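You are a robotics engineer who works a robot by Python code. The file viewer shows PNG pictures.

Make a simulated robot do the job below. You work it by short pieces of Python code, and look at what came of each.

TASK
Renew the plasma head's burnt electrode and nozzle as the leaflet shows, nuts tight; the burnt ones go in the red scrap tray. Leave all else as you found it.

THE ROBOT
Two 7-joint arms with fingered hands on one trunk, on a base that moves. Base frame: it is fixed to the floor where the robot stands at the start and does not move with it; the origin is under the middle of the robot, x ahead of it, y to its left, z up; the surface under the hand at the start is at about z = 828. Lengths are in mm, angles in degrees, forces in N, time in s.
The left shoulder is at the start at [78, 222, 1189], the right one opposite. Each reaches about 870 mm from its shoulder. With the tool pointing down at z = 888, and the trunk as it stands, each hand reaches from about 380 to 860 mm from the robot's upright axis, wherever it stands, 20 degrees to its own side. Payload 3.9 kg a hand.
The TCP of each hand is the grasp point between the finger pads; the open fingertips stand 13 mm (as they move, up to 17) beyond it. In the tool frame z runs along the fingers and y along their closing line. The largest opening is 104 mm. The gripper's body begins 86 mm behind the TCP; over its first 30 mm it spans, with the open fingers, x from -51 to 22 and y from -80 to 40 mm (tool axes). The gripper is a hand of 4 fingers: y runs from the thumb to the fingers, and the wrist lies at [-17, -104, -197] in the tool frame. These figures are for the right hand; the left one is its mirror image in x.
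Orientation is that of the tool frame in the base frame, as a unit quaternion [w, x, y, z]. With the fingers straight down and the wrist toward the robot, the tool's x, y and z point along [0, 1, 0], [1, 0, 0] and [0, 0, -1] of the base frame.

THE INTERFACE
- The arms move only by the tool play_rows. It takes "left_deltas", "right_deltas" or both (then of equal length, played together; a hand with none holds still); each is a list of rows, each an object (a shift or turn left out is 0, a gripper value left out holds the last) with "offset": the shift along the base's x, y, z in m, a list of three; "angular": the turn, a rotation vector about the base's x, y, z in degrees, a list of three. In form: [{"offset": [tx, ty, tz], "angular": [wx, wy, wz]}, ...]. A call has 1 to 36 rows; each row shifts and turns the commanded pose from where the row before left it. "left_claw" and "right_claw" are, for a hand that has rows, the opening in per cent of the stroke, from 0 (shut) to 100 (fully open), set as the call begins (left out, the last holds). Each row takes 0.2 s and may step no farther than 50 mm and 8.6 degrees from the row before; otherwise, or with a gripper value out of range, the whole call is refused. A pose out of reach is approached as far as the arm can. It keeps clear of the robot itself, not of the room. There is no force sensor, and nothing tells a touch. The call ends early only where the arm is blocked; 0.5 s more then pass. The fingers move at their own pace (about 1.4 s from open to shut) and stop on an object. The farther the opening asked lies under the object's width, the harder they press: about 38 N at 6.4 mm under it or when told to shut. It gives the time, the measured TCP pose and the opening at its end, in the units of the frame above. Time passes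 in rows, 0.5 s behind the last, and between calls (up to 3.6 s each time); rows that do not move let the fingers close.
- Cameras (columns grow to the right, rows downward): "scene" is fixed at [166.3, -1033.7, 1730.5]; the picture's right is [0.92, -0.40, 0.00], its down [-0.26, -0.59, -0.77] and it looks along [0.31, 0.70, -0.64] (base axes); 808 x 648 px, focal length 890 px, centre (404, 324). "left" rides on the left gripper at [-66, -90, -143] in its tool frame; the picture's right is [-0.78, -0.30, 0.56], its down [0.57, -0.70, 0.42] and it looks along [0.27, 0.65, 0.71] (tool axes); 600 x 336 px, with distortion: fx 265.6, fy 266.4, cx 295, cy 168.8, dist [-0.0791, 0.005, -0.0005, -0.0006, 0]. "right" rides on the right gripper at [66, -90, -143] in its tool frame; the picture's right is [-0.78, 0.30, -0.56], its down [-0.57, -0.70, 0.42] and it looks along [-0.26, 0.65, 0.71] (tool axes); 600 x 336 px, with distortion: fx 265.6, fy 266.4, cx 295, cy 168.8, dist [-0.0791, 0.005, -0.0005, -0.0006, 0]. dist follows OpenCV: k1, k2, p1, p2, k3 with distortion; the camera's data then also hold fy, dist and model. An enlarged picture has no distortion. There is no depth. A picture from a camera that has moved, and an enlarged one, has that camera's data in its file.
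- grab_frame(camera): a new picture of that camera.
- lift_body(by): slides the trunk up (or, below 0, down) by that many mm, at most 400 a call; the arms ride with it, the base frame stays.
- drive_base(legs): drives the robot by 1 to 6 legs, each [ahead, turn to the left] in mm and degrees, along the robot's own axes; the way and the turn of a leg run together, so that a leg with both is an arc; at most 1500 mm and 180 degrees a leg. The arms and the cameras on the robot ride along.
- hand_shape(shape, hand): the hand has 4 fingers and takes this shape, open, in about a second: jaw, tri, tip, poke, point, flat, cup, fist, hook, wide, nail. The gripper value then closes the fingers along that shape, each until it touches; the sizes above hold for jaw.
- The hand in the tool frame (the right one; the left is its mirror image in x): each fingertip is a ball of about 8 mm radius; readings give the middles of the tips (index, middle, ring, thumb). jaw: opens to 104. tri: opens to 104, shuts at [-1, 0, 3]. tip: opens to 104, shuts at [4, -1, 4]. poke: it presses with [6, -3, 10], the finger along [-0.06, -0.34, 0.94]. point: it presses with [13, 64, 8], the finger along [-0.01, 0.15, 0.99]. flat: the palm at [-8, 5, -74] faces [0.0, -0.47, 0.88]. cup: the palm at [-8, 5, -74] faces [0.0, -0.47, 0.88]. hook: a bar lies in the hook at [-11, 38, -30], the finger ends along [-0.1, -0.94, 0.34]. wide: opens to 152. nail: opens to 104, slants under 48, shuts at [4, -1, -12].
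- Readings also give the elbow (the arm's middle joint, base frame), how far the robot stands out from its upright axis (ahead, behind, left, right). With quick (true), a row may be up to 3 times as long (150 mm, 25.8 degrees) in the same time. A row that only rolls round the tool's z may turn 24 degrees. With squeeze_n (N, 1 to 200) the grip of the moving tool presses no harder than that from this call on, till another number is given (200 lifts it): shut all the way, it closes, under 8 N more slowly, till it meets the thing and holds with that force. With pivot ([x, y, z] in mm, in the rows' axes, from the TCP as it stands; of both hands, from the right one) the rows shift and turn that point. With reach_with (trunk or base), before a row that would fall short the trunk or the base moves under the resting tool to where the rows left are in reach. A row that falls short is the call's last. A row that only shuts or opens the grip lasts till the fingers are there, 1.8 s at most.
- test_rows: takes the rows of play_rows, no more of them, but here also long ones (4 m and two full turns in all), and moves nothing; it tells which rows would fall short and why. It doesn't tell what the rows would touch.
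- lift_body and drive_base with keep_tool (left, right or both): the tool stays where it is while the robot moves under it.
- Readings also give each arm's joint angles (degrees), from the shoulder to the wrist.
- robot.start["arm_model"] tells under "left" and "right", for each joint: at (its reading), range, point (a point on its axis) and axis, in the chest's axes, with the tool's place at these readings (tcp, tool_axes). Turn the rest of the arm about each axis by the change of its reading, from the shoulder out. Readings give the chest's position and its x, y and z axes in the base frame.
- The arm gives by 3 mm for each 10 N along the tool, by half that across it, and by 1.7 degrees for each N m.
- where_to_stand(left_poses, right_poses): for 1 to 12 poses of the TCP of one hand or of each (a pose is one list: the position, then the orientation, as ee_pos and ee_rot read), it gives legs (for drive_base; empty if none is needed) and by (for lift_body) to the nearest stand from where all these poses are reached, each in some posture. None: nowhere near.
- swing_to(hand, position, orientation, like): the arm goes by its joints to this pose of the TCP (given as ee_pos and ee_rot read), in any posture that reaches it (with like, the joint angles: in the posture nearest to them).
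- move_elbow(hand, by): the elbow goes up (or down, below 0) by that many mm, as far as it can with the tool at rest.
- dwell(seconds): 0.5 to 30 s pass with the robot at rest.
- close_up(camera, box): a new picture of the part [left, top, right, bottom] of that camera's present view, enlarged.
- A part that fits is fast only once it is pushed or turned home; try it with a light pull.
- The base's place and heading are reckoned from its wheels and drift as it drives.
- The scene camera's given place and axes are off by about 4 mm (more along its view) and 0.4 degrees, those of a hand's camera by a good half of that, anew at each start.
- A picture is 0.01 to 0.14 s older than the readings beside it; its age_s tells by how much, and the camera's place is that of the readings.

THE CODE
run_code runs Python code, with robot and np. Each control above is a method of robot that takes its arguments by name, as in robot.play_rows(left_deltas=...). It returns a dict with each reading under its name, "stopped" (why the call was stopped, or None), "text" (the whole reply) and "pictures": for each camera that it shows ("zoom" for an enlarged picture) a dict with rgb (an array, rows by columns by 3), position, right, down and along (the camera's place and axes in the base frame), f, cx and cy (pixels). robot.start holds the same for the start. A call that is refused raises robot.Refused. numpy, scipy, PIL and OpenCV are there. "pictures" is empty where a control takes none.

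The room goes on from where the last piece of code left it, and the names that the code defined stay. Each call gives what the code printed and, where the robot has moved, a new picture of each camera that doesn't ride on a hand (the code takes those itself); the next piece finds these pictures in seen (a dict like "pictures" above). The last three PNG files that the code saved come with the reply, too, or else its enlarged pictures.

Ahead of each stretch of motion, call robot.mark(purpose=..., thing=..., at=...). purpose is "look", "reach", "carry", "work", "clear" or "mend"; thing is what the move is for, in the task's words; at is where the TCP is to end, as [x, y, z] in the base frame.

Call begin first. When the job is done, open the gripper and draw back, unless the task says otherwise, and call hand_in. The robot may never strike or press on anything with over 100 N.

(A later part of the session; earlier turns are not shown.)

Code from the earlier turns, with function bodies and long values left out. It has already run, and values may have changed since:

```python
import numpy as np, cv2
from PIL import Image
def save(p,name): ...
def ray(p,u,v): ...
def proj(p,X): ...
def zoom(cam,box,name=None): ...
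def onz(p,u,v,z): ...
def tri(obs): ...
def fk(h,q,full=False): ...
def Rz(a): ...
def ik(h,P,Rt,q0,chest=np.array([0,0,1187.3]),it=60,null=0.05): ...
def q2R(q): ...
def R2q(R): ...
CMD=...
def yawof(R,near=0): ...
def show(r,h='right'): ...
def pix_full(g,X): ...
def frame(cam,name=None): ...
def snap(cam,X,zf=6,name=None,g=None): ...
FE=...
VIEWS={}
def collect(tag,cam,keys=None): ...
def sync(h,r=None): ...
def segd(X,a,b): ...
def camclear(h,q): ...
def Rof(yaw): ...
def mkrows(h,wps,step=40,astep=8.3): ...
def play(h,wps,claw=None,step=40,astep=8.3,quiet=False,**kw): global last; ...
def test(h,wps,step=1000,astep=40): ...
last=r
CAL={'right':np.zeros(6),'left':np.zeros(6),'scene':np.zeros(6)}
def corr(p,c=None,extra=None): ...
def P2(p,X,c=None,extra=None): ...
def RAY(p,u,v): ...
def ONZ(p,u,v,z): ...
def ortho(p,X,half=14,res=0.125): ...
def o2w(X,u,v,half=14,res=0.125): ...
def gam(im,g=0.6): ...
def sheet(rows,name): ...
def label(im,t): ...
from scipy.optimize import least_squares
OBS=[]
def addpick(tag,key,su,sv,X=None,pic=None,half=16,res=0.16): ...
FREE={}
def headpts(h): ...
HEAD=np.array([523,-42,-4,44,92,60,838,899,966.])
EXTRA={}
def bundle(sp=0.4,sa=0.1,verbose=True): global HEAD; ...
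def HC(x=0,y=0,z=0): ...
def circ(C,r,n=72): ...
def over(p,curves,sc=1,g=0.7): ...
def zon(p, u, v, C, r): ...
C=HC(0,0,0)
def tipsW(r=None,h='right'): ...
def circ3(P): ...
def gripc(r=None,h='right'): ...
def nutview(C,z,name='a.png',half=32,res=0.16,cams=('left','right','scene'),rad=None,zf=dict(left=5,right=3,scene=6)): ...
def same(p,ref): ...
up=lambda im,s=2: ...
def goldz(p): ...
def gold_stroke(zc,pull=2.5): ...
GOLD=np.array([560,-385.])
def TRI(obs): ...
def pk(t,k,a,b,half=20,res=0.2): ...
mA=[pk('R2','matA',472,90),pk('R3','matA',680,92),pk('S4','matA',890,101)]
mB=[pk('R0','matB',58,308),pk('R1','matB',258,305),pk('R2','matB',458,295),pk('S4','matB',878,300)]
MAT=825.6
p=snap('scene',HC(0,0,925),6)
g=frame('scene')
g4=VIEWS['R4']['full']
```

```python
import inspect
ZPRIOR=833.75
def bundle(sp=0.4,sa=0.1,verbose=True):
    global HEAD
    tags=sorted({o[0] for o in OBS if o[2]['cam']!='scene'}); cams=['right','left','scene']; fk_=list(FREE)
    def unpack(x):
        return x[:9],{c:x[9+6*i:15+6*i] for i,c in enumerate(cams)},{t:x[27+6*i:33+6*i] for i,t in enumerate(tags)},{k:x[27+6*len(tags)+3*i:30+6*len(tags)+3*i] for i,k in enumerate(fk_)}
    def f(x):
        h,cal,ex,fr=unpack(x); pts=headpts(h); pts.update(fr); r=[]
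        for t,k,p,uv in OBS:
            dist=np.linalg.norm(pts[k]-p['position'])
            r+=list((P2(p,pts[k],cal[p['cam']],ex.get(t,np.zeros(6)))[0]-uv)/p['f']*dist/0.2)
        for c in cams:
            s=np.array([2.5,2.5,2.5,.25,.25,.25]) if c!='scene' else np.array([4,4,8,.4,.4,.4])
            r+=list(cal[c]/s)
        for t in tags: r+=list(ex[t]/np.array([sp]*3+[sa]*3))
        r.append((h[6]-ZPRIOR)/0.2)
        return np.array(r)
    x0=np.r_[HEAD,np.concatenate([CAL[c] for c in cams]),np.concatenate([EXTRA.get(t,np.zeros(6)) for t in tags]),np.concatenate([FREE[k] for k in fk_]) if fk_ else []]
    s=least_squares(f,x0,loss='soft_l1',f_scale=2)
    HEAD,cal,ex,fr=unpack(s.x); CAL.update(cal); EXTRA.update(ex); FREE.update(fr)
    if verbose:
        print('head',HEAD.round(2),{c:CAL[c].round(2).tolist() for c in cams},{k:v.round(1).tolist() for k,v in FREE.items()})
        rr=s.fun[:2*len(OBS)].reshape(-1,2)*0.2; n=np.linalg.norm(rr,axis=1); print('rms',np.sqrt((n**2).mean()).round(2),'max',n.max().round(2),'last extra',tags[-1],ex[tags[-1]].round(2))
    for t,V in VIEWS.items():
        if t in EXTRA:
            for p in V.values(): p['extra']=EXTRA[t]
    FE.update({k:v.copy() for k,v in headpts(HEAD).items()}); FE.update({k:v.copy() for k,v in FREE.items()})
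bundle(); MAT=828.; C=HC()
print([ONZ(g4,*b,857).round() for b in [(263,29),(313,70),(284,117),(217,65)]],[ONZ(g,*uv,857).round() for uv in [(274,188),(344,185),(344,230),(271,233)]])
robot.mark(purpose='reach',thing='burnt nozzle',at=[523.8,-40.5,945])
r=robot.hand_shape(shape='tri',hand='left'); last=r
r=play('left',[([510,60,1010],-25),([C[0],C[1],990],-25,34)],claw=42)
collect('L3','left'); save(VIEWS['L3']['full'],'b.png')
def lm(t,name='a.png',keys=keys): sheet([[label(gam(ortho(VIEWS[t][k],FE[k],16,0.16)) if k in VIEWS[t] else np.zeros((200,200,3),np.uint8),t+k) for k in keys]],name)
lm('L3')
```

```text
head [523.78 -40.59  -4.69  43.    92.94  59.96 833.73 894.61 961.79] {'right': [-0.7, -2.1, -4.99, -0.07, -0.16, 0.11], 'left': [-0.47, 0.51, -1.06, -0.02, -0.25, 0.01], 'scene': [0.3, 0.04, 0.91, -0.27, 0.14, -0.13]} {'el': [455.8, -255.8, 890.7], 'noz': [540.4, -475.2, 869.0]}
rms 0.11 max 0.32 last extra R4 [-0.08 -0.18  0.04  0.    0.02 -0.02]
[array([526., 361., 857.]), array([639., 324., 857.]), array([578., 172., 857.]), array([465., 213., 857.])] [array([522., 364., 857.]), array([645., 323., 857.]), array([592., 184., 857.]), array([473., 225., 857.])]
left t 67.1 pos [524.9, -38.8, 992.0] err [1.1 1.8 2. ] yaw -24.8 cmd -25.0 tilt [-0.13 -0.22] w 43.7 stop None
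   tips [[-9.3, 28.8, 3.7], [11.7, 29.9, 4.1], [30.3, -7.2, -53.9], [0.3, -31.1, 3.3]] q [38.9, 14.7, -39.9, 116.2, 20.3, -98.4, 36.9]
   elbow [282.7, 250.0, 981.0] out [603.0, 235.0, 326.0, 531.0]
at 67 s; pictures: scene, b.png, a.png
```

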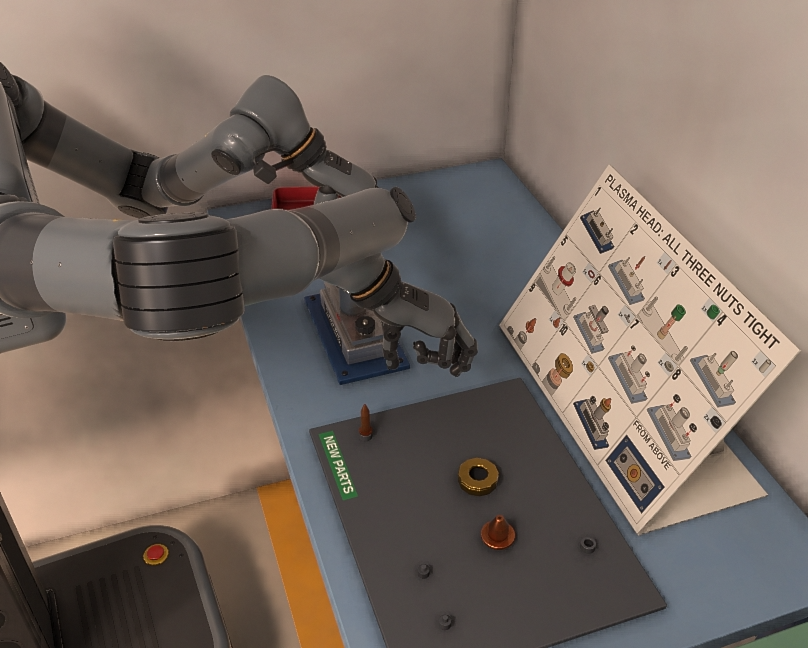

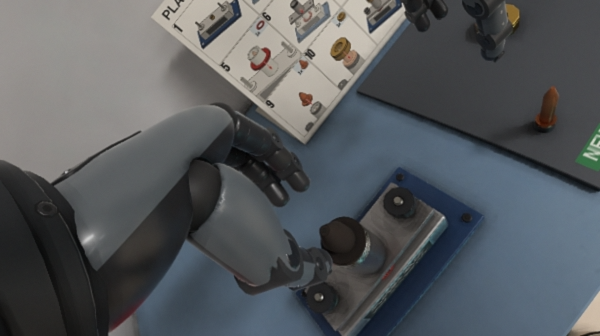

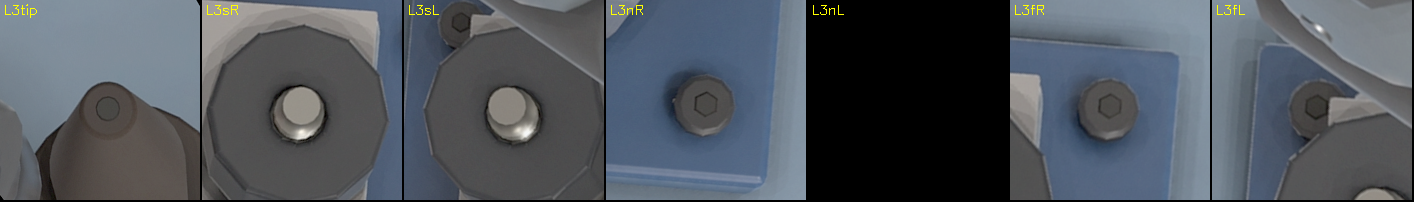

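```python
for k,(a,b) in dict(tip=(107,108),sR=(302,105),sL=(506,105),nR=(706,103),fR=(1110,105),fL=(1318,106)).items(): addpick('L3',k,a,b)
bundle(); C=HC()
p=snap('left',HC(0,0,935),4)
Image.fromarray(over(p,[circ(HC(0,0,931.4),20),circ(HC(0,0,945.4),12),circ(HC(0,0,928.4),21),circ(HC(0,0,931.4),12)],1.5)).save('b.png')
r=play('left',[([C[0]-0.7,C[1]-1.2,943.5],None,24)])
r=play('left',[(None,None),(None,None)],claw=0,squeeze_n=18)
gripc(h='left')
snap('left',HC(0,0,935),3,'a.png'); frame('right','c.png')
```

```text
head [523.8  -40.48  -4.72  43.06  93.07  60.07 833.72 894.74 961.97] {'right': [-0.52, -2.3, -5.4, -0.08, -0.14, 0.13], 'left': [-1.41, 0.45, -1.75, -0.01, -0.22, 0.04], 'scene': [-0.02, -0.15, -0.89, -0.27, 0.16, -0.11]} {'el': [455.6, -255.9, 890.8], 'noz': [540.3, -475.7, 869.0]}
rms 0.16 max 0.68 last extra R4 [-0.14 -0.13  0.02  0.01  0.02 -0.01]
left t 68.0 pos [522.5, -39.5, 943.3] err [-0.6  2.2 -0.2] yaw -24.8 cmd -25.0 tilt [-0.13 -0.22] w 43.7 stop None
   tips [[-9.3, 28.8, 3.7], [11.7, 29.9, 4.1], [30.3, -7.2, -53.9], [0.3, -31.1, 3.3]] q [33.7, 16.2, -43.5, 114.8, 16.8, -91.7, 36.9]
   elbow [257.4, 267.9, 967.0] out [603.0, 235.0, 335.0, 531.0]
left t 70.1 pos [522.7, -39.5, 943.8] err [-0.4  2.2  0.3] yaw -25.0 cmd -25.0 tilt [ 0.03 -0.25] w 15.8 stop None
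   tips [[-7.8, 17.3, 3.9], [10.7, 13.4, 3.9], [29.6, -7.9, -60.0], [0.0, -16.1, 2.6]] q [33.7, 16.2, -43.5, 114.8, 16.8, -91.7, 36.9]
   elbow [258.6, 267.5, 964.0] out [603.0, 235.0, 335.0, 531.0]
grip centre tool [-1.5  1.2] R-8 9.3 world [523.1 -41.4] z [940.  939.9 941.2]
at 70 s; pictures: scene, b.png, a.png, c.png
```

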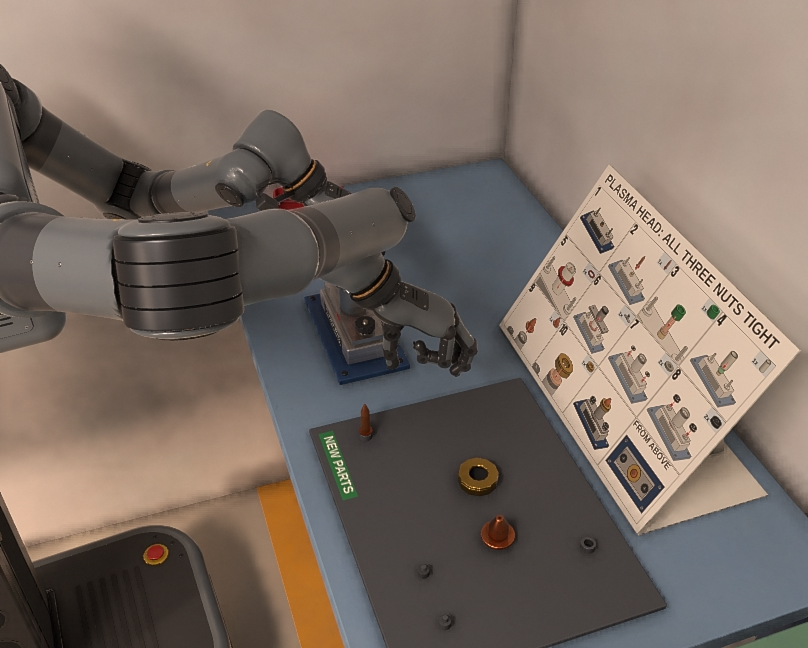

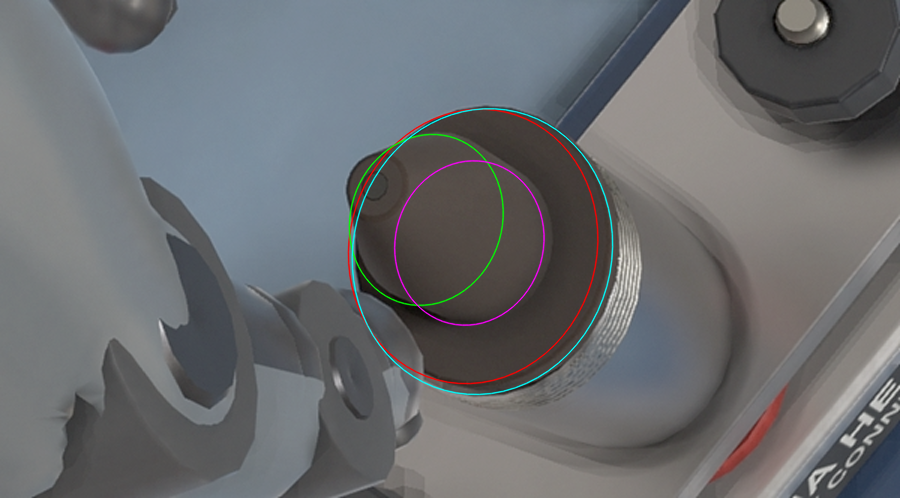

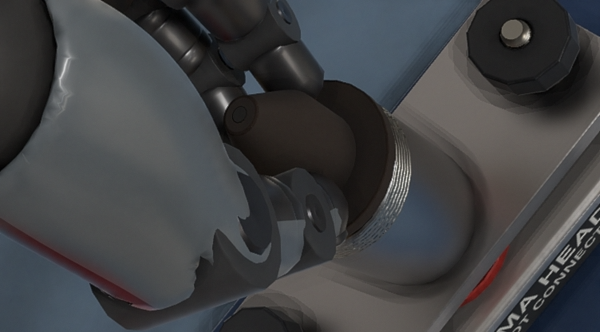

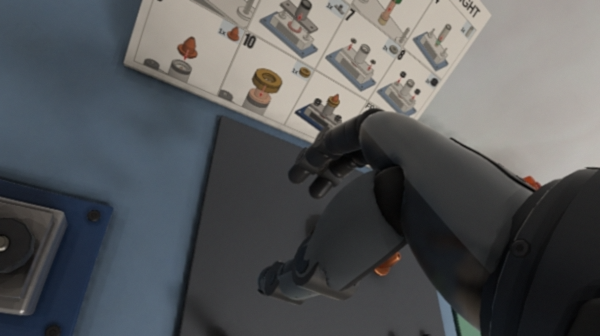

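```python
robot.mark(purpose='carry',thing='burnt nozzle',at=[548,245,853])
r=play('left',[([C[0]-0.7,C[1]-1.2,958],None,7),([C[0]-0.7,C[1]-1.2,985],None,14),([535,100,975],-10),([546,225,925],3,35),([548,245,890],5,25)])
frame('left','a.png'); snap('scene',[548,245,860],5,'b.png')
```

```text
left t 73.4 pos [545.7, 222.2, 924.3] err [ -2.3 -22.8  34.3] yaw 2.3 cmd 5.0 tilt [-0.31 -0.49] w 15.5 stop stopped in row 15 (left hand): the arm was blocked; the commanded pose is now the measured one
   tips [[-7.8, 17.3, 3.9], [10.7, 11.8, 2.6], [29.6, -4.0, -64.2], [-0.8, -15.4, 2.5]] q [12.8, 32.3, -17.1, 123.9, 17.6, -90.5, 35.7]
   elbow [165.9, 368.1, 950.6] out [603.0, 235.0, 440.0, 531.0]
t: 73.4
left_ee_pos: [545.7, 222.2, 924.3]
left_ee_rot: [0.001, 0.693, 0.721, -0.005]
left_grip_width: 15.5
left_shape: tri
left_fingertips: [[-7.8, 17.3, 3.9], [10.7, 11.8, 2.6], [29.6, -4.0, -64.2], [-0.8, -15.4, 2.5]]
left_joint angles: [12.8, 32.3, -17.1, 123.9, 17.6, -90.5, 35.7]
left_elbow: [165.9, 368.1, 950.6]
right_ee_pos: [538.6, -262.1, 941.5]
right_ee_rot: [-0.001, 0.843, 0.538, 0.001]
right_grip_width: 65.6
right_shape: tri
right_fingertips: [[10.4, 40.3, 3.6], [-10.7, 40.1, 4.5], [-29.5, -7.5, -54.4], [-0.9, -40.3, 3.6]]
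right_joint angles: [103.0, 83.1, -112.1, 114.3, -117.8, 58.2, -91.9]
right_elbow: [230.0, -452.8, 1304.1]
left joints allow a turn about the tool's z of: [230.0, -70.0]
trunk travel left (down, up): [-639.0, 301.0]
robot x, y, heading: [1.0, -1.9, -0.1]
stands out: [603.0, 235.0, 440.0, 531.0]
chest position: [0.1, 0.1, 1186.7]
chest axes: [[1.0, 0.0, -0.0002], [0.0, 1.0, 0.0001], [0.0002, -0.0001, 1.0]]
stopped in row 15 (left hand): the arm was blocked; the commanded pose is now the measured one
Traceback (most recent call last):
  File "code32", line 3, in <module>
    r=play('left',[([C[0]-0.7,C[1]-1.2,958],None,7),([C[0]-0.7,C[1]-1.2,985],None,14),([535,100,975],-10),([546,225,925],3,35),([548,245,890],5,25)])
  File "code12", line 32, in play
    raise RuntimeError(r['stopped'])
RuntimeError: stopped in row 15 (left hand): the arm was blocked; the commanded pose is now the measured one
at 73 s; pictures: scene
```

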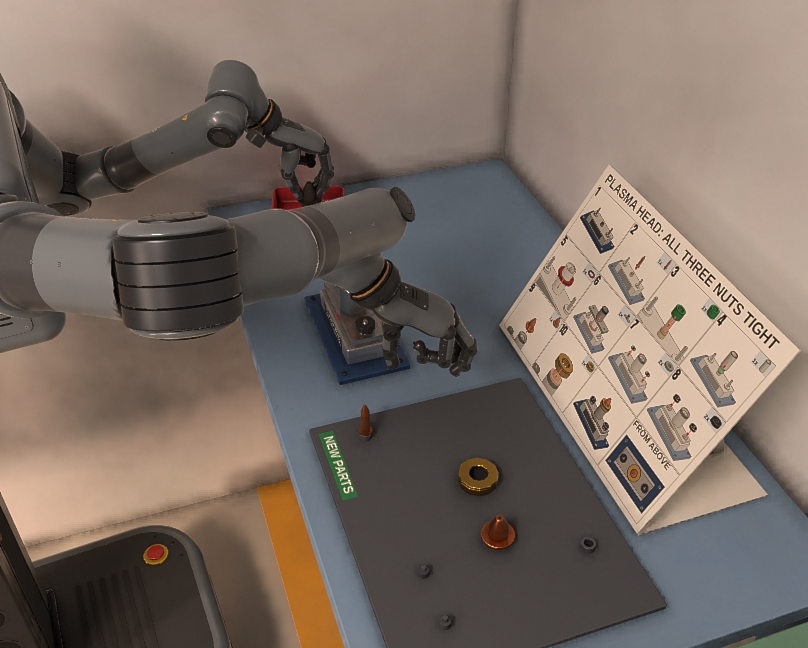

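```python
robot.mark(purpose='mend',thing='left elbow away from the wall',at=[546,222,924])
r=robot.move_elbow(hand='left',by=-33); last=r; print(r['left_elbow'],r['left_joint angles'],r['stands out'],r['left_ee_pos'],r['stopped'])
g=frame('left','a.png'); p=snap('scene',[548,245,870],5,'b.png')
```

```text
[161.9, 289.4, 919.6] [11.9, 15.3, -10.4, 121.7, 6.4, -94.5, 21.8] [603.0, 235.0, 354.0, 531.0] [545.6, 221.9, 924.2] None
at 74 s; pictures: scene, a.png, b.png
```

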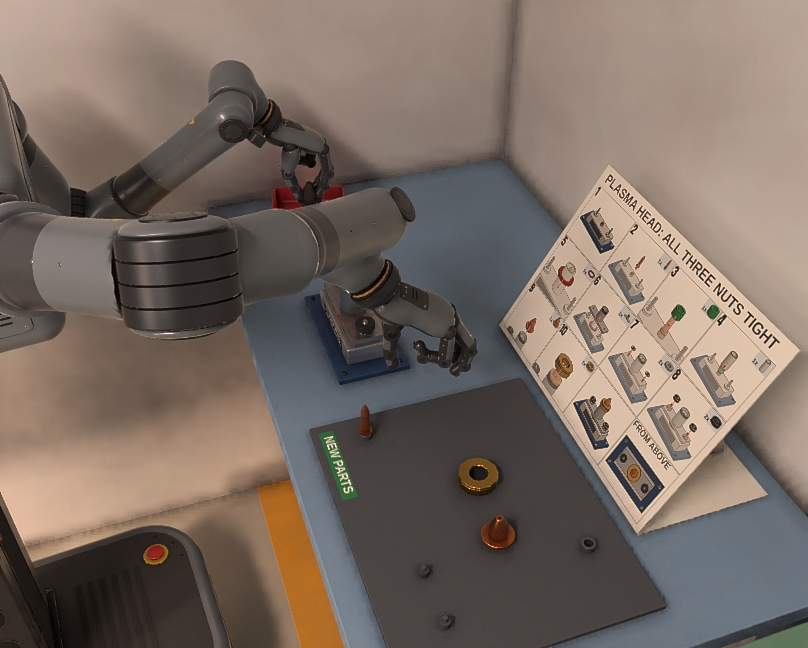

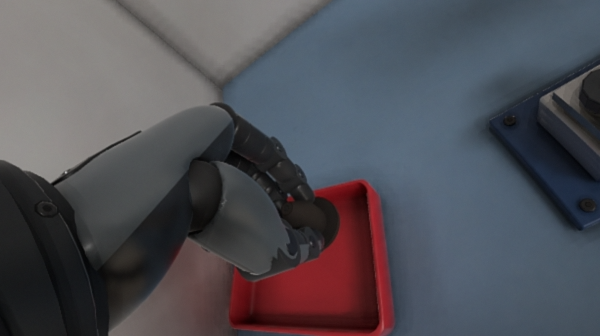

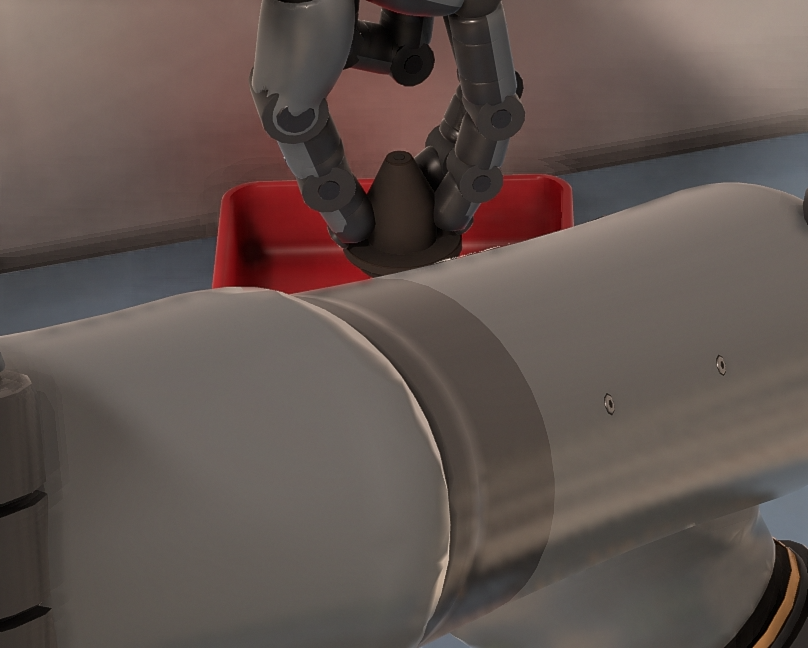

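```python
print([ONZ(g,*uv,857).round() for uv in [(371,179),(394,334),(229,322)]])
robot.mark(purpose='carry',thing='burnt nozzle',at=[548,250,853])
r=play('left',[([548,250,885],2)],step=49)
```

```text
[array([585., 175., 857.]), array([469., 214., 857.]), array([528., 365., 857.])]
left t 75.2 pos [544.4, 250.1, 886.4] err [-3.6  0.1  1.4] yaw 2.3 cmd 2.0 tilt [ 0.   -0.16] w 15.5 stop None
   tips [[-7.8, 17.3, 3.9], [10.7, 12.9, 3.2], [29.6, -4.0, -64.2], [-0.8, -15.4, 2.5]] q [7.1, 16.7, -8.4, 119.2, 7.6, -87.1, 19.0]
   elbow [137.2, 301.5, 915.3] out [603.0, 235.0, 364.0, 531.0]
at 75 s; pictures: scene
```

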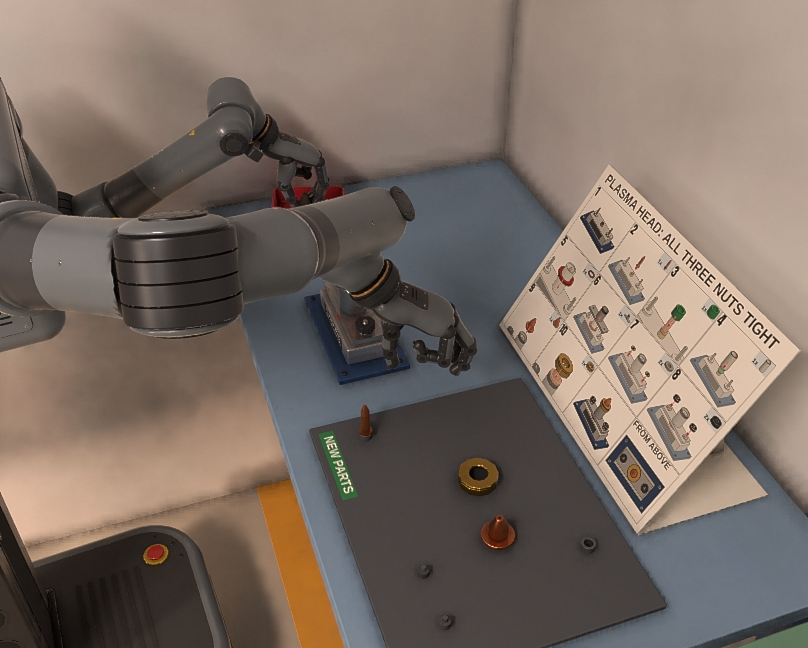

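```python
r=play('left',[([549,250,849],2)],step=20)
assert r['stands out'][2]<400
robot.mark(purpose='clear',thing='burnt nozzle',at=[535,160,965])
r=play('left',[(None,None),([549,245,895],2,46)],claw=40)
frame('left','b.png')
assert r['stands out'][2]<400
r=play('left',[([535,160,965],-18)],step=45)
g=frame('left','a.png')
def camat(h,P,yaw):
    R=Rof(yaw); s=1 if h=='right' else -1; ref=VIEWS['R0' if h=='right' else 'L0']['full']; Rr=q2R(robot.start[h+'_ee_rot']); Pr=np.array(robot.start[h+'_ee_pos'])
    T=R@Rr.T; d=dict(ref); d.pop('extra',None)
    d['position']=np.array(P)+T@(ref['position']-Pr)
    for k in ('right','down','along'): d[k]=T@ref[k]
    return d
SR=HC(0,-60,0);SL=HC(0,60,0);print(SR,SL)
test('right',[([SR[0],SR[1]-10,935],-55),([SR[0],SR[1],890],-55),(None,35),(None,-55)])
```

```text
left t 76.1 pos [547.5, 250.2, 849.9] err [-1.5  0.2  0.9] yaw 2.3 cmd 2.0 tilt [-0.    0.16] w 15.5 stop None
   tips [[-7.8, 17.3, 3.9], [10.7, 12.9, 3.2], [29.6, -4.0, -64.2], [-0.8, -15.4, 2.5]] q [4.5, 16.2, -10.1, 115.6, 5.7, -81.1, 19.2]
   elbow [127.1, 298.3, 910.1] out [603.0, 235.0, 362.0, 531.0]
left t 78.1 pos [546.6, 245.9, 896.6] err [-2.4  0.9  1.6] yaw 2.3 cmd 2.0 tilt [0.08 0.24] w 41.0 stop None
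   tips [[-9.1, 27.4, 3.7], [10.7, 29.2, 4.0], [29.3, -7.7, -54.4], [0.2, -29.3, 2.2]] q [8.1, 16.5, -8.9, 119.8, 6.9, -88.6, 19.5]
   elbow [142.8, 299.6, 915.8] out [611.0, 235.0, 362.0, 531.0]
left t 79.3 pos [533.2, 162.3, 963.2] err [-1.8  2.3 -1.8] yaw -18.0 cmd -18.0 tilt [0.37 0.27] w 41.0 stop None
   tips [[-9.1, 27.4, 3.7], [10.7, 29.2, 4.0], [29.3, -7.7, -54.4], [0.2, -29.3, 2.2]] q [17.1, 16.0, -12.9, 125.9, 18.1, -99.0, 11.4]
   elbow [190.3, 288.3, 929.0] out [603.0, 235.0, 356.0, 531.0]
[ 518.85912239 -100.27934181    0.        ] [528.73692588  19.31342134   0.        ]
8 every row is in reach
right fingertips at the last pose, as now bent (base frame): [[549.0, -128.0, 887.0], [532.0, -140.0, 887.0], [489.0, -113.0, 945.0], [494.0, -68.0, 888.0]]
at 79 s; pictures: scene, b.png, a.png
```

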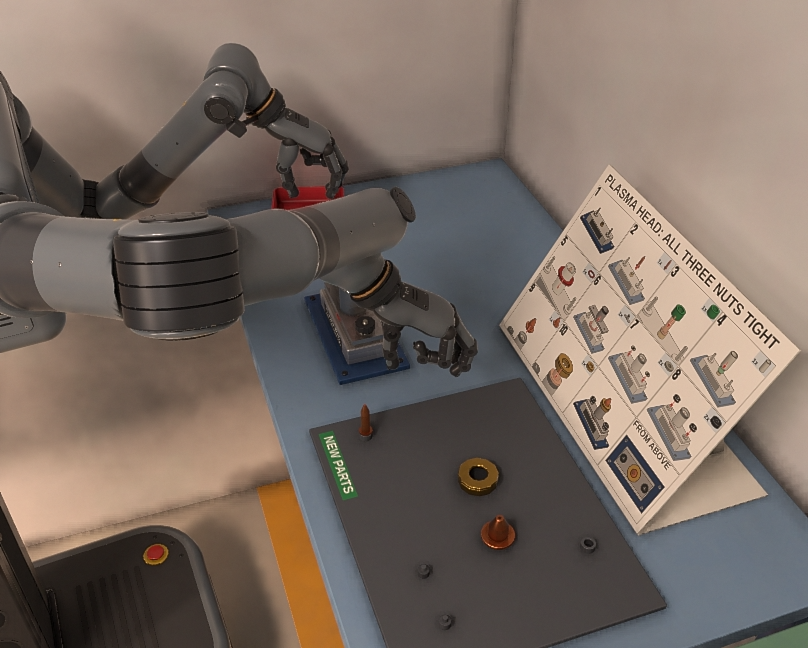

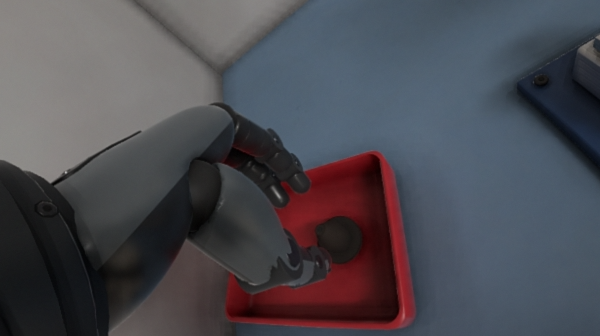

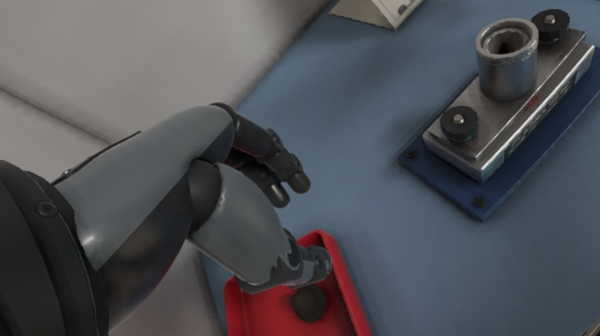

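```python
robot.mark(purpose='reach',thing='right thumb nut',at=[518.9,-100.3,890.5])
r=play('right',[([SR[0],SR[1]-4,922],-57)],claw=39)
collect('R6','right',['sR','sL','nR','nL','fR','fL']); lm('R6')
p=snap('left',HC(0,-20,915),3.5)
Image.fromarray(over(p,[circ(HC(0,0,926),21),circ(HC(0,0,926),17),circ(HC(0,-60,891.4),14.5)],2)).save('b.png')
snap('scene',HC(0,-50,905),6,'c.png')
```

```text
right t 80.6 pos [518.9, -105.2, 921.6] err [ 0.  -0.9 -0.4] yaw -56.5 cmd -57.0 tilt [ 0.25 -0.04] w 39.0 stop None
   tips [[8.4, 28.5, 4.2], [-10.7, 28.0, 4.2], [-30.6, -6.9, -52.9], [-0.4, -29.0, 2.8]] q [100.5, 45.7, -102.8, 99.5, -105.6, 88.1, -48.7]
   elbow [352.6, -308.5, 1282.6] out [602.0, 235.0, 354.0, 387.0]
at 81 s; pictures: scene, a.png, b.png, c.png
```

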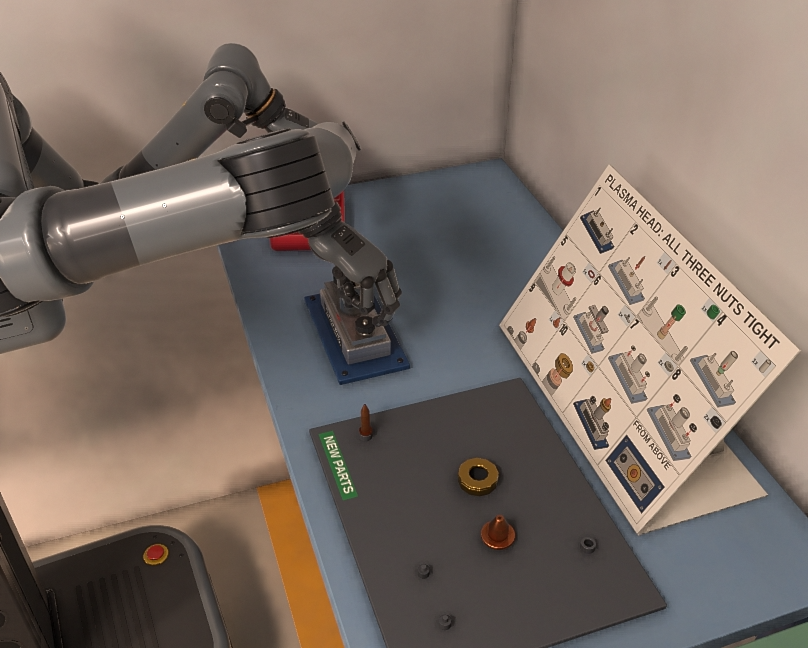

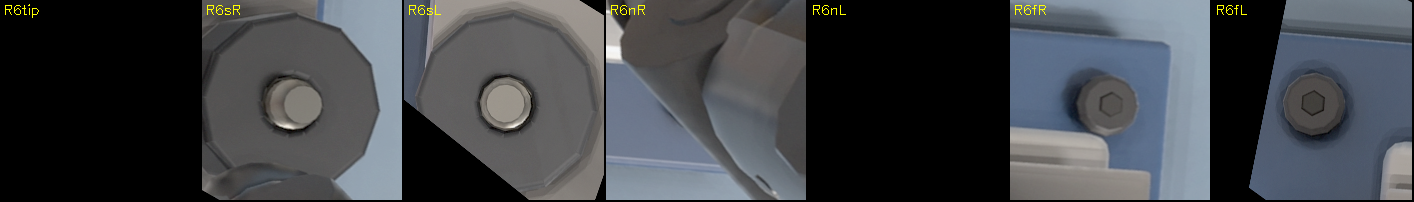

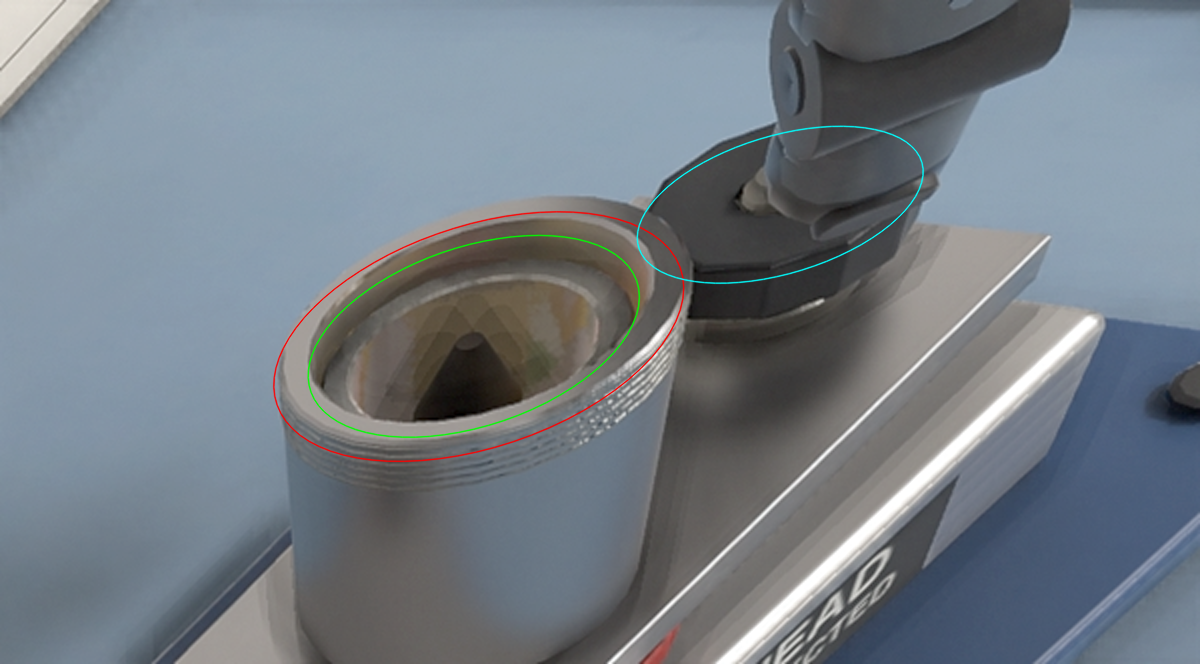

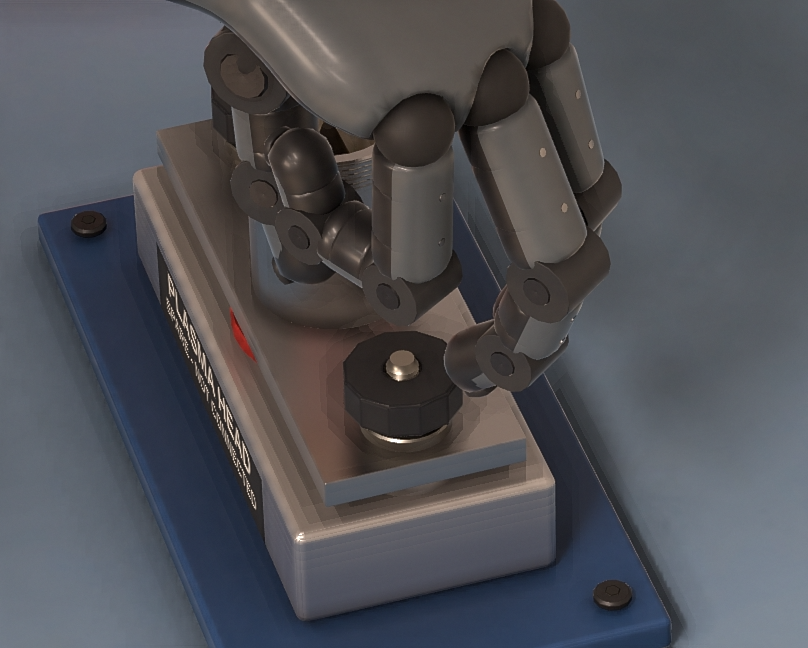

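```python
for k,(a,b) in dict(sR=(303,104),sL=(505,103),fR=(1111,104),fL=(1313,103)).items(): addpick('R6',k,a,b)
bundle(); C=HC(); SR=HC(0,-60,0);SL=HC(0,60,0)
r=play('right',[([SR[0],SR[1],890.5],None,16)])
r=play('right',[(None,None),(None,None)],claw=0,squeeze_n=200)
gripc()
N1=snap('right',[SR[0],SR[1],888],4,'a.png'); snap('scene',[SR[0],SR[1],895],6,'b.png'); snap('left',HC(0,-35,915),3.5,'c.png')
```

```text
head [523.67 -40.54  -4.72  43.06  93.05  60.05 833.72 894.73 961.93] {'right': [-0.65, -2.34, -5.37, -0.08, -0.14, 0.11], 'left': [-1.25, 0.46, -1.77, -0.01, -0.23, 0.04], 'scene': [0.09, -0.17, -0.64, -0.28, 0.15, -0.11]} {'el': [455.6, -255.9, 890.8], 'noz': [540.2, -475.7, 869.1]}
rms 0.16 max 0.68 last extra R6 [ 0.23  0.1  -0.01  0.   -0.04  0.03]
right t 81.4 pos [518.8, -99.2, 891.7] err [0.1 1.1 1.2] yaw -56.6 cmd -57.0 tilt [ 0.03 -0.11] w 39.0 stop None
   tips [[8.4, 28.5, 4.2], [-10.7, 28.0, 4.2], [-30.6, -6.9, -52.9], [-0.4, -29.0, 2.8]] q [97.9, 42.6, -103.9, 97.5, -107.5, 86.8, -46.6]
   elbow [363.2, -303.2, 1269.0] out [602.0, 235.0, 356.0, 374.0]
right t 83.1 pos [518.9, -98.7, 892.0] err [0.2 1.6 1.5] yaw -56.6 cmd -57.0 tilt [ 0.14 -0.08] w 16.6 stop None
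   tips [[8.0, 18.2, 4.2], [-10.9, 18.6, 4.0], [-30.3, -7.2, -59.6], [1.0, -17.3, 3.1]] q [97.9, 42.6, -103.8, 97.5, -107.5, 86.8, -46.6]
   elbow [363.2, -303.2, 1269.0] out [602.0, 235.0, 355.0, 375.0]
grip centre tool [-1.8  1.7] R-8 11.2 world [ 518.3 -101.1] z [887.9 888.  888.9]
at 83 s; pictures: scene, a.png, b.png, c.png
```

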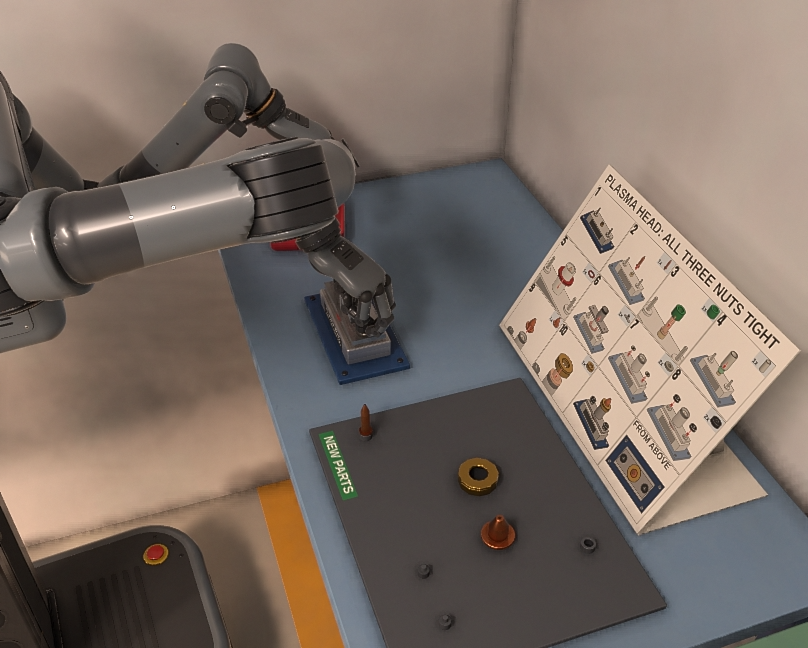

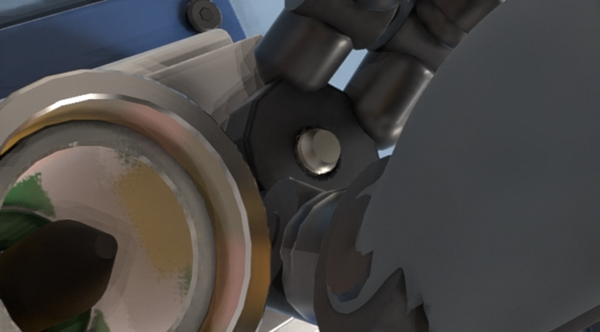

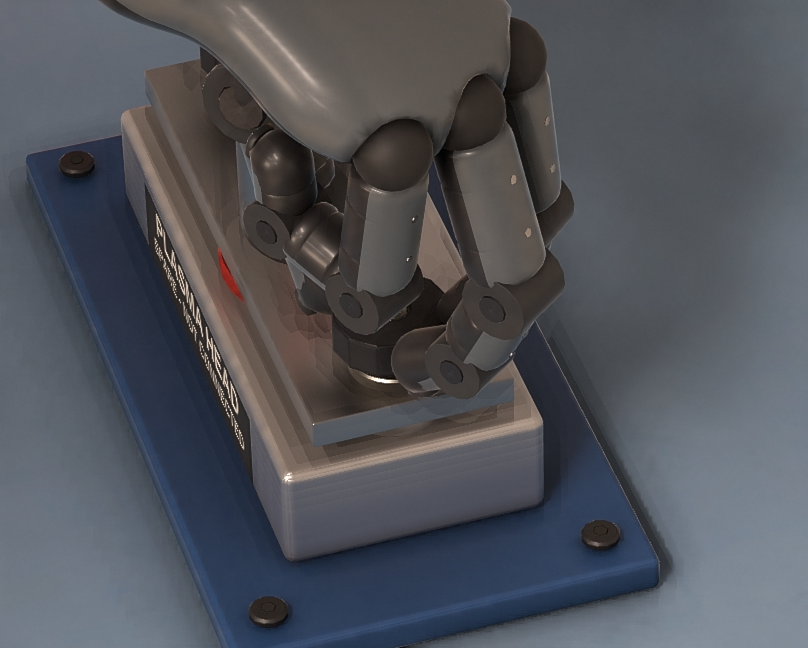

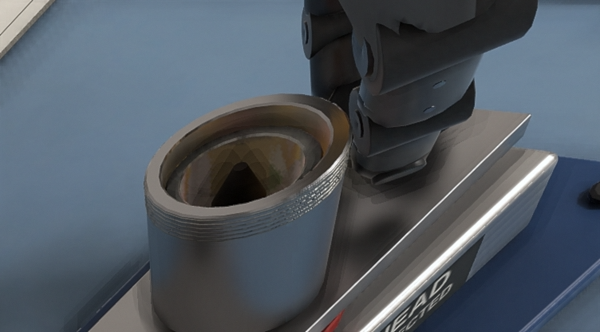

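```python
robot.mark(purpose='work',thing='right thumb nut',at=[518.8,-100.3,891])
r=play('right',[(None,18,40,10)])
gripc()
N2=snap('right',[SR[0],SR[1],888],4); 
sheet([[up(gam(N1['rgb'][:,170:470],0.45)),up(gam(same(N2,N1)[:,170:470],0.45))]],'a.png')
snap('scene',[SR[0],SR[1],895],6,'b.png'); snap('left',HC(0,-35,915),3.5,'c.png')
```

```text
right t 85.2 pos [517.6, -98.8, 892.1] err [-1.1  1.5  1.6] yaw 18.4 cmd 18.0 tilt [0.16 0.03] w 16.1 stop None
   tips [[8.7, 16.9, 3.1], [-10.9, 18.6, 4.0], [-29.8, -5.0, -63.7], [1.0, -17.3, 3.1]] q [103.5, 64.3, -115.2, 113.5, -121.7, 35.8, -107.4]
   elbow [305.0, -384.9, 1302.3] out [602.0, 235.0, 356.0, 467.0]
grip centre tool [-2.5  1.5] R-8 11.1 world [ 519.8 -100.7] z [889.  888.2 889. ]
at 85 s; pictures: scene, a.png, b.png, c.png
```

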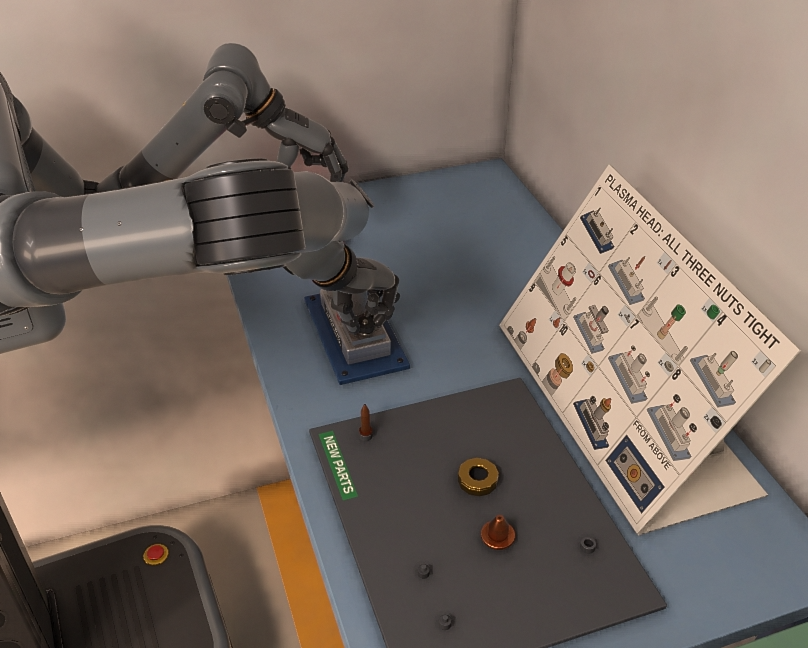

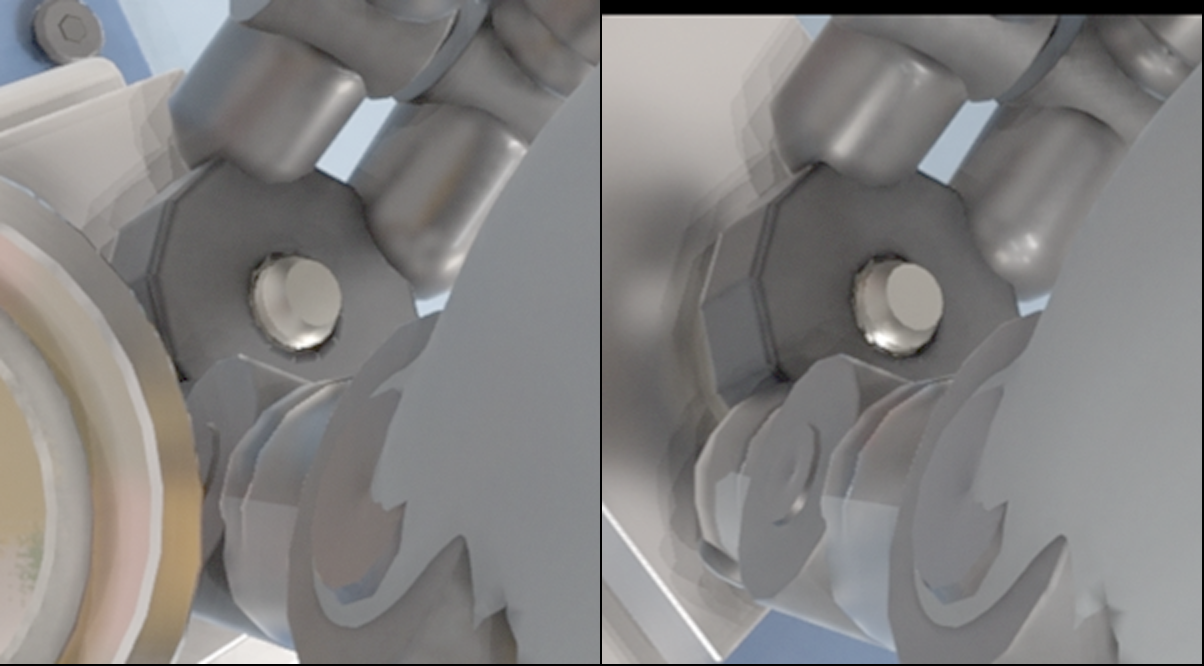

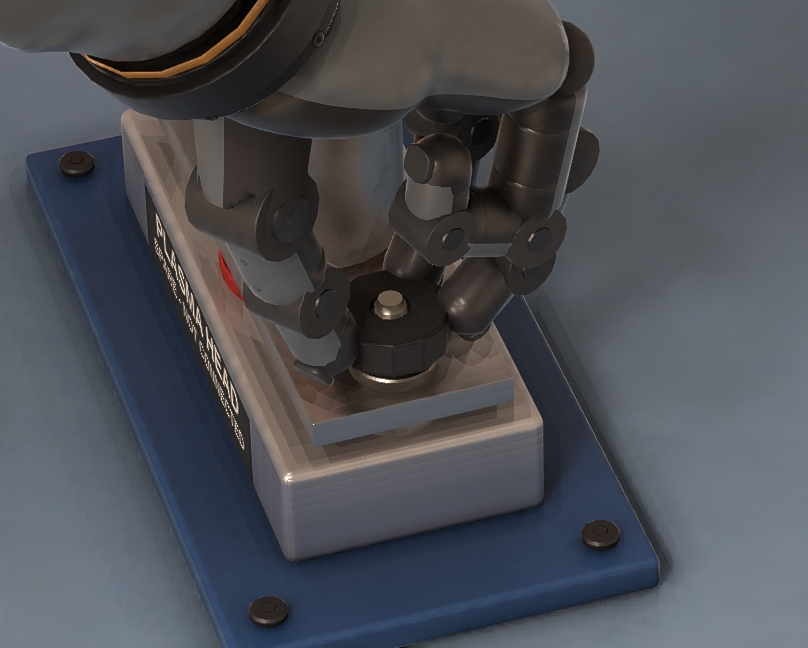

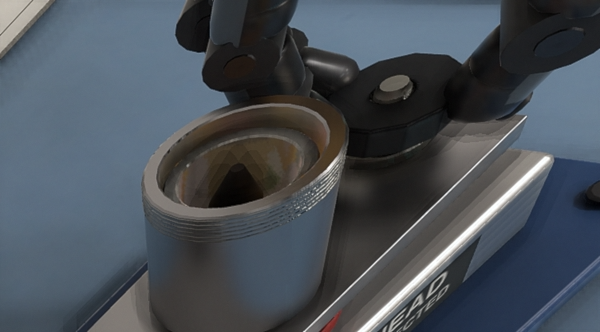

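```python
def nut_stroke(h,S,z,y0,y1,pull=0,op=33,dz=0,fast=22.5,slow=18):
    sg=np.sign(y1-y0); P=np.array([S[0],S[1],z])
    w=[(None,None)]
    if np.linalg.norm(P-CMD[h]['p'])>0.05: w.append((P,CMD[h]['yaw']-sg*8))
    w.append((None,y0,40,fast))
    play(h,w,claw=op,quiet=True)
    w=[(None,None)]
    if pull: w+=[(None,y1-sg*8,40,20.5),(P+[0,0,pull],y1)]
    else: w+=[(None,y1,40,slow)]
    r=play(h,w,claw=0,quiet=True)
    print('t',r['t'],'pos',r[h+'_ee_pos'],'err',(np.array(r[h+'_ee_pos'])-CMD[h]['p']).round(1),'yaw %.1f'%yawof(q2R(r[h+'_ee_rot']),y1),'w',r[h+'_grip_width'],end=' '); gripc(r,h)
    return r
r=play('right',[(None,33,40,15)])
pics=[snap('scene',[SR[0],SR[1],888],6)]; snap('left',HC(0,-35,915),3.5,'c.png')
for i in range(7):
    nut_stroke('right',SR,890+0.3*(i+1) if i%3==0 else CMD['right']['p'][2],-57,33)
    if i in (2,6): pics.append(snap('scene',[SR[0],SR[1],888],6))
def crop(p,X,w=110,h=110,s=2,g=0.5,curves=()):
    u,v=P2(p,X)[0]; im=over(p,list(curves),s,g); u=int(round(u*s));v=int(round(v*s))
    im=cv2.copyMakeBorder(im,h*s,h*s,w*s,w*s,cv2.BORDER_CONSTANT); return im[v:v+2*h*s,u:u+2*w*s]
sheet([[crop(p,[SR[0],SR[1],888],80,80,3,curves=[circ([SR[0],SR[1],891.4],14.5)]) for p in pics]],'a.png')
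```

```text
right t 86.1 pos [517.0, -100.6, 892.8] err [-1.7 -0.3  2.3] yaw 33.3 cmd 33.0 tilt [-0.05  0.16] w 16.2 stop None
   tips [[8.7, 16.9, 3.1], [-10.9, 18.6, 4.0], [-29.8, -5.0, -63.7], [1.0, -17.3, 3.1]] q [106.1, 65.3, -122.1, 109.6, -107.1, 21.1, -134.2]
   elbow [296.5, -394.4, 1308.8] out [602.0, 235.0, 356.0, 471.0]
t 90.7 pos [519.1, -103.1, 891.2] err [ 0.4 -2.8  0.9] yaw 33.3 w 15.2 grip centre tool [0.7 0.3] R-8 10.4 world [ 519.  -102.3] z [887.4 888.  889.1]
t 95.5 pos [517.6, -102.8, 891.9] err [-1.1 -2.5  1.6] yaw 33.6 w 14.5 grip centre tool [ 1.5 -0.2] R-8 10.8 world [ 516.6 -101.6] z [887.1 889.5 889.7]
t 100.1 pos [518.6, -105.1, 892.2] err [-0.1 -4.8  1.9] yaw 33.5 w 14.8 grip centre tool [2.1 1.2] R-8 10.8 world [ 518.4 -102.7] z [888.3 888.7 889.3]
t 104.8 pos [518.5, -102.6, 891.5] err [-0.2 -2.3  0.3] yaw 33.6 w 13.5 grip centre tool [1.8 0.5] R-8 10.9 world [ 518.  -100.8] z [886.5 887.6 889.2]
t 109.3 pos [520.1, -101.9, 891.0] err [ 1.4 -1.6 -0.2] yaw 33.3 w 13.9 grip centre tool [2.5 0.3] R-8 10.6 world [519.  -99.6] z [887.  886.6 888.8]
t 113.8 pos [518.4, -103.0, 892.2] err [-0.3 -2.7  1. ] yaw 33.4 w 17.2 grip centre tool [1.7 1.2] R-8 11.1 world [ 518.4 -100.9] z [888.4 889.9 889.9]
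t 118.5 pos [519.7, -102.8, 893.7] err [ 1.  -2.5  1.6] yaw 33.7 w 14.1 grip centre tool [3.3 0.8] R-8 11.3 world [518.5 -99.7] z [888.5 890.7 892.1]
at 118 s; pictures: scene, c.png, a.png
```

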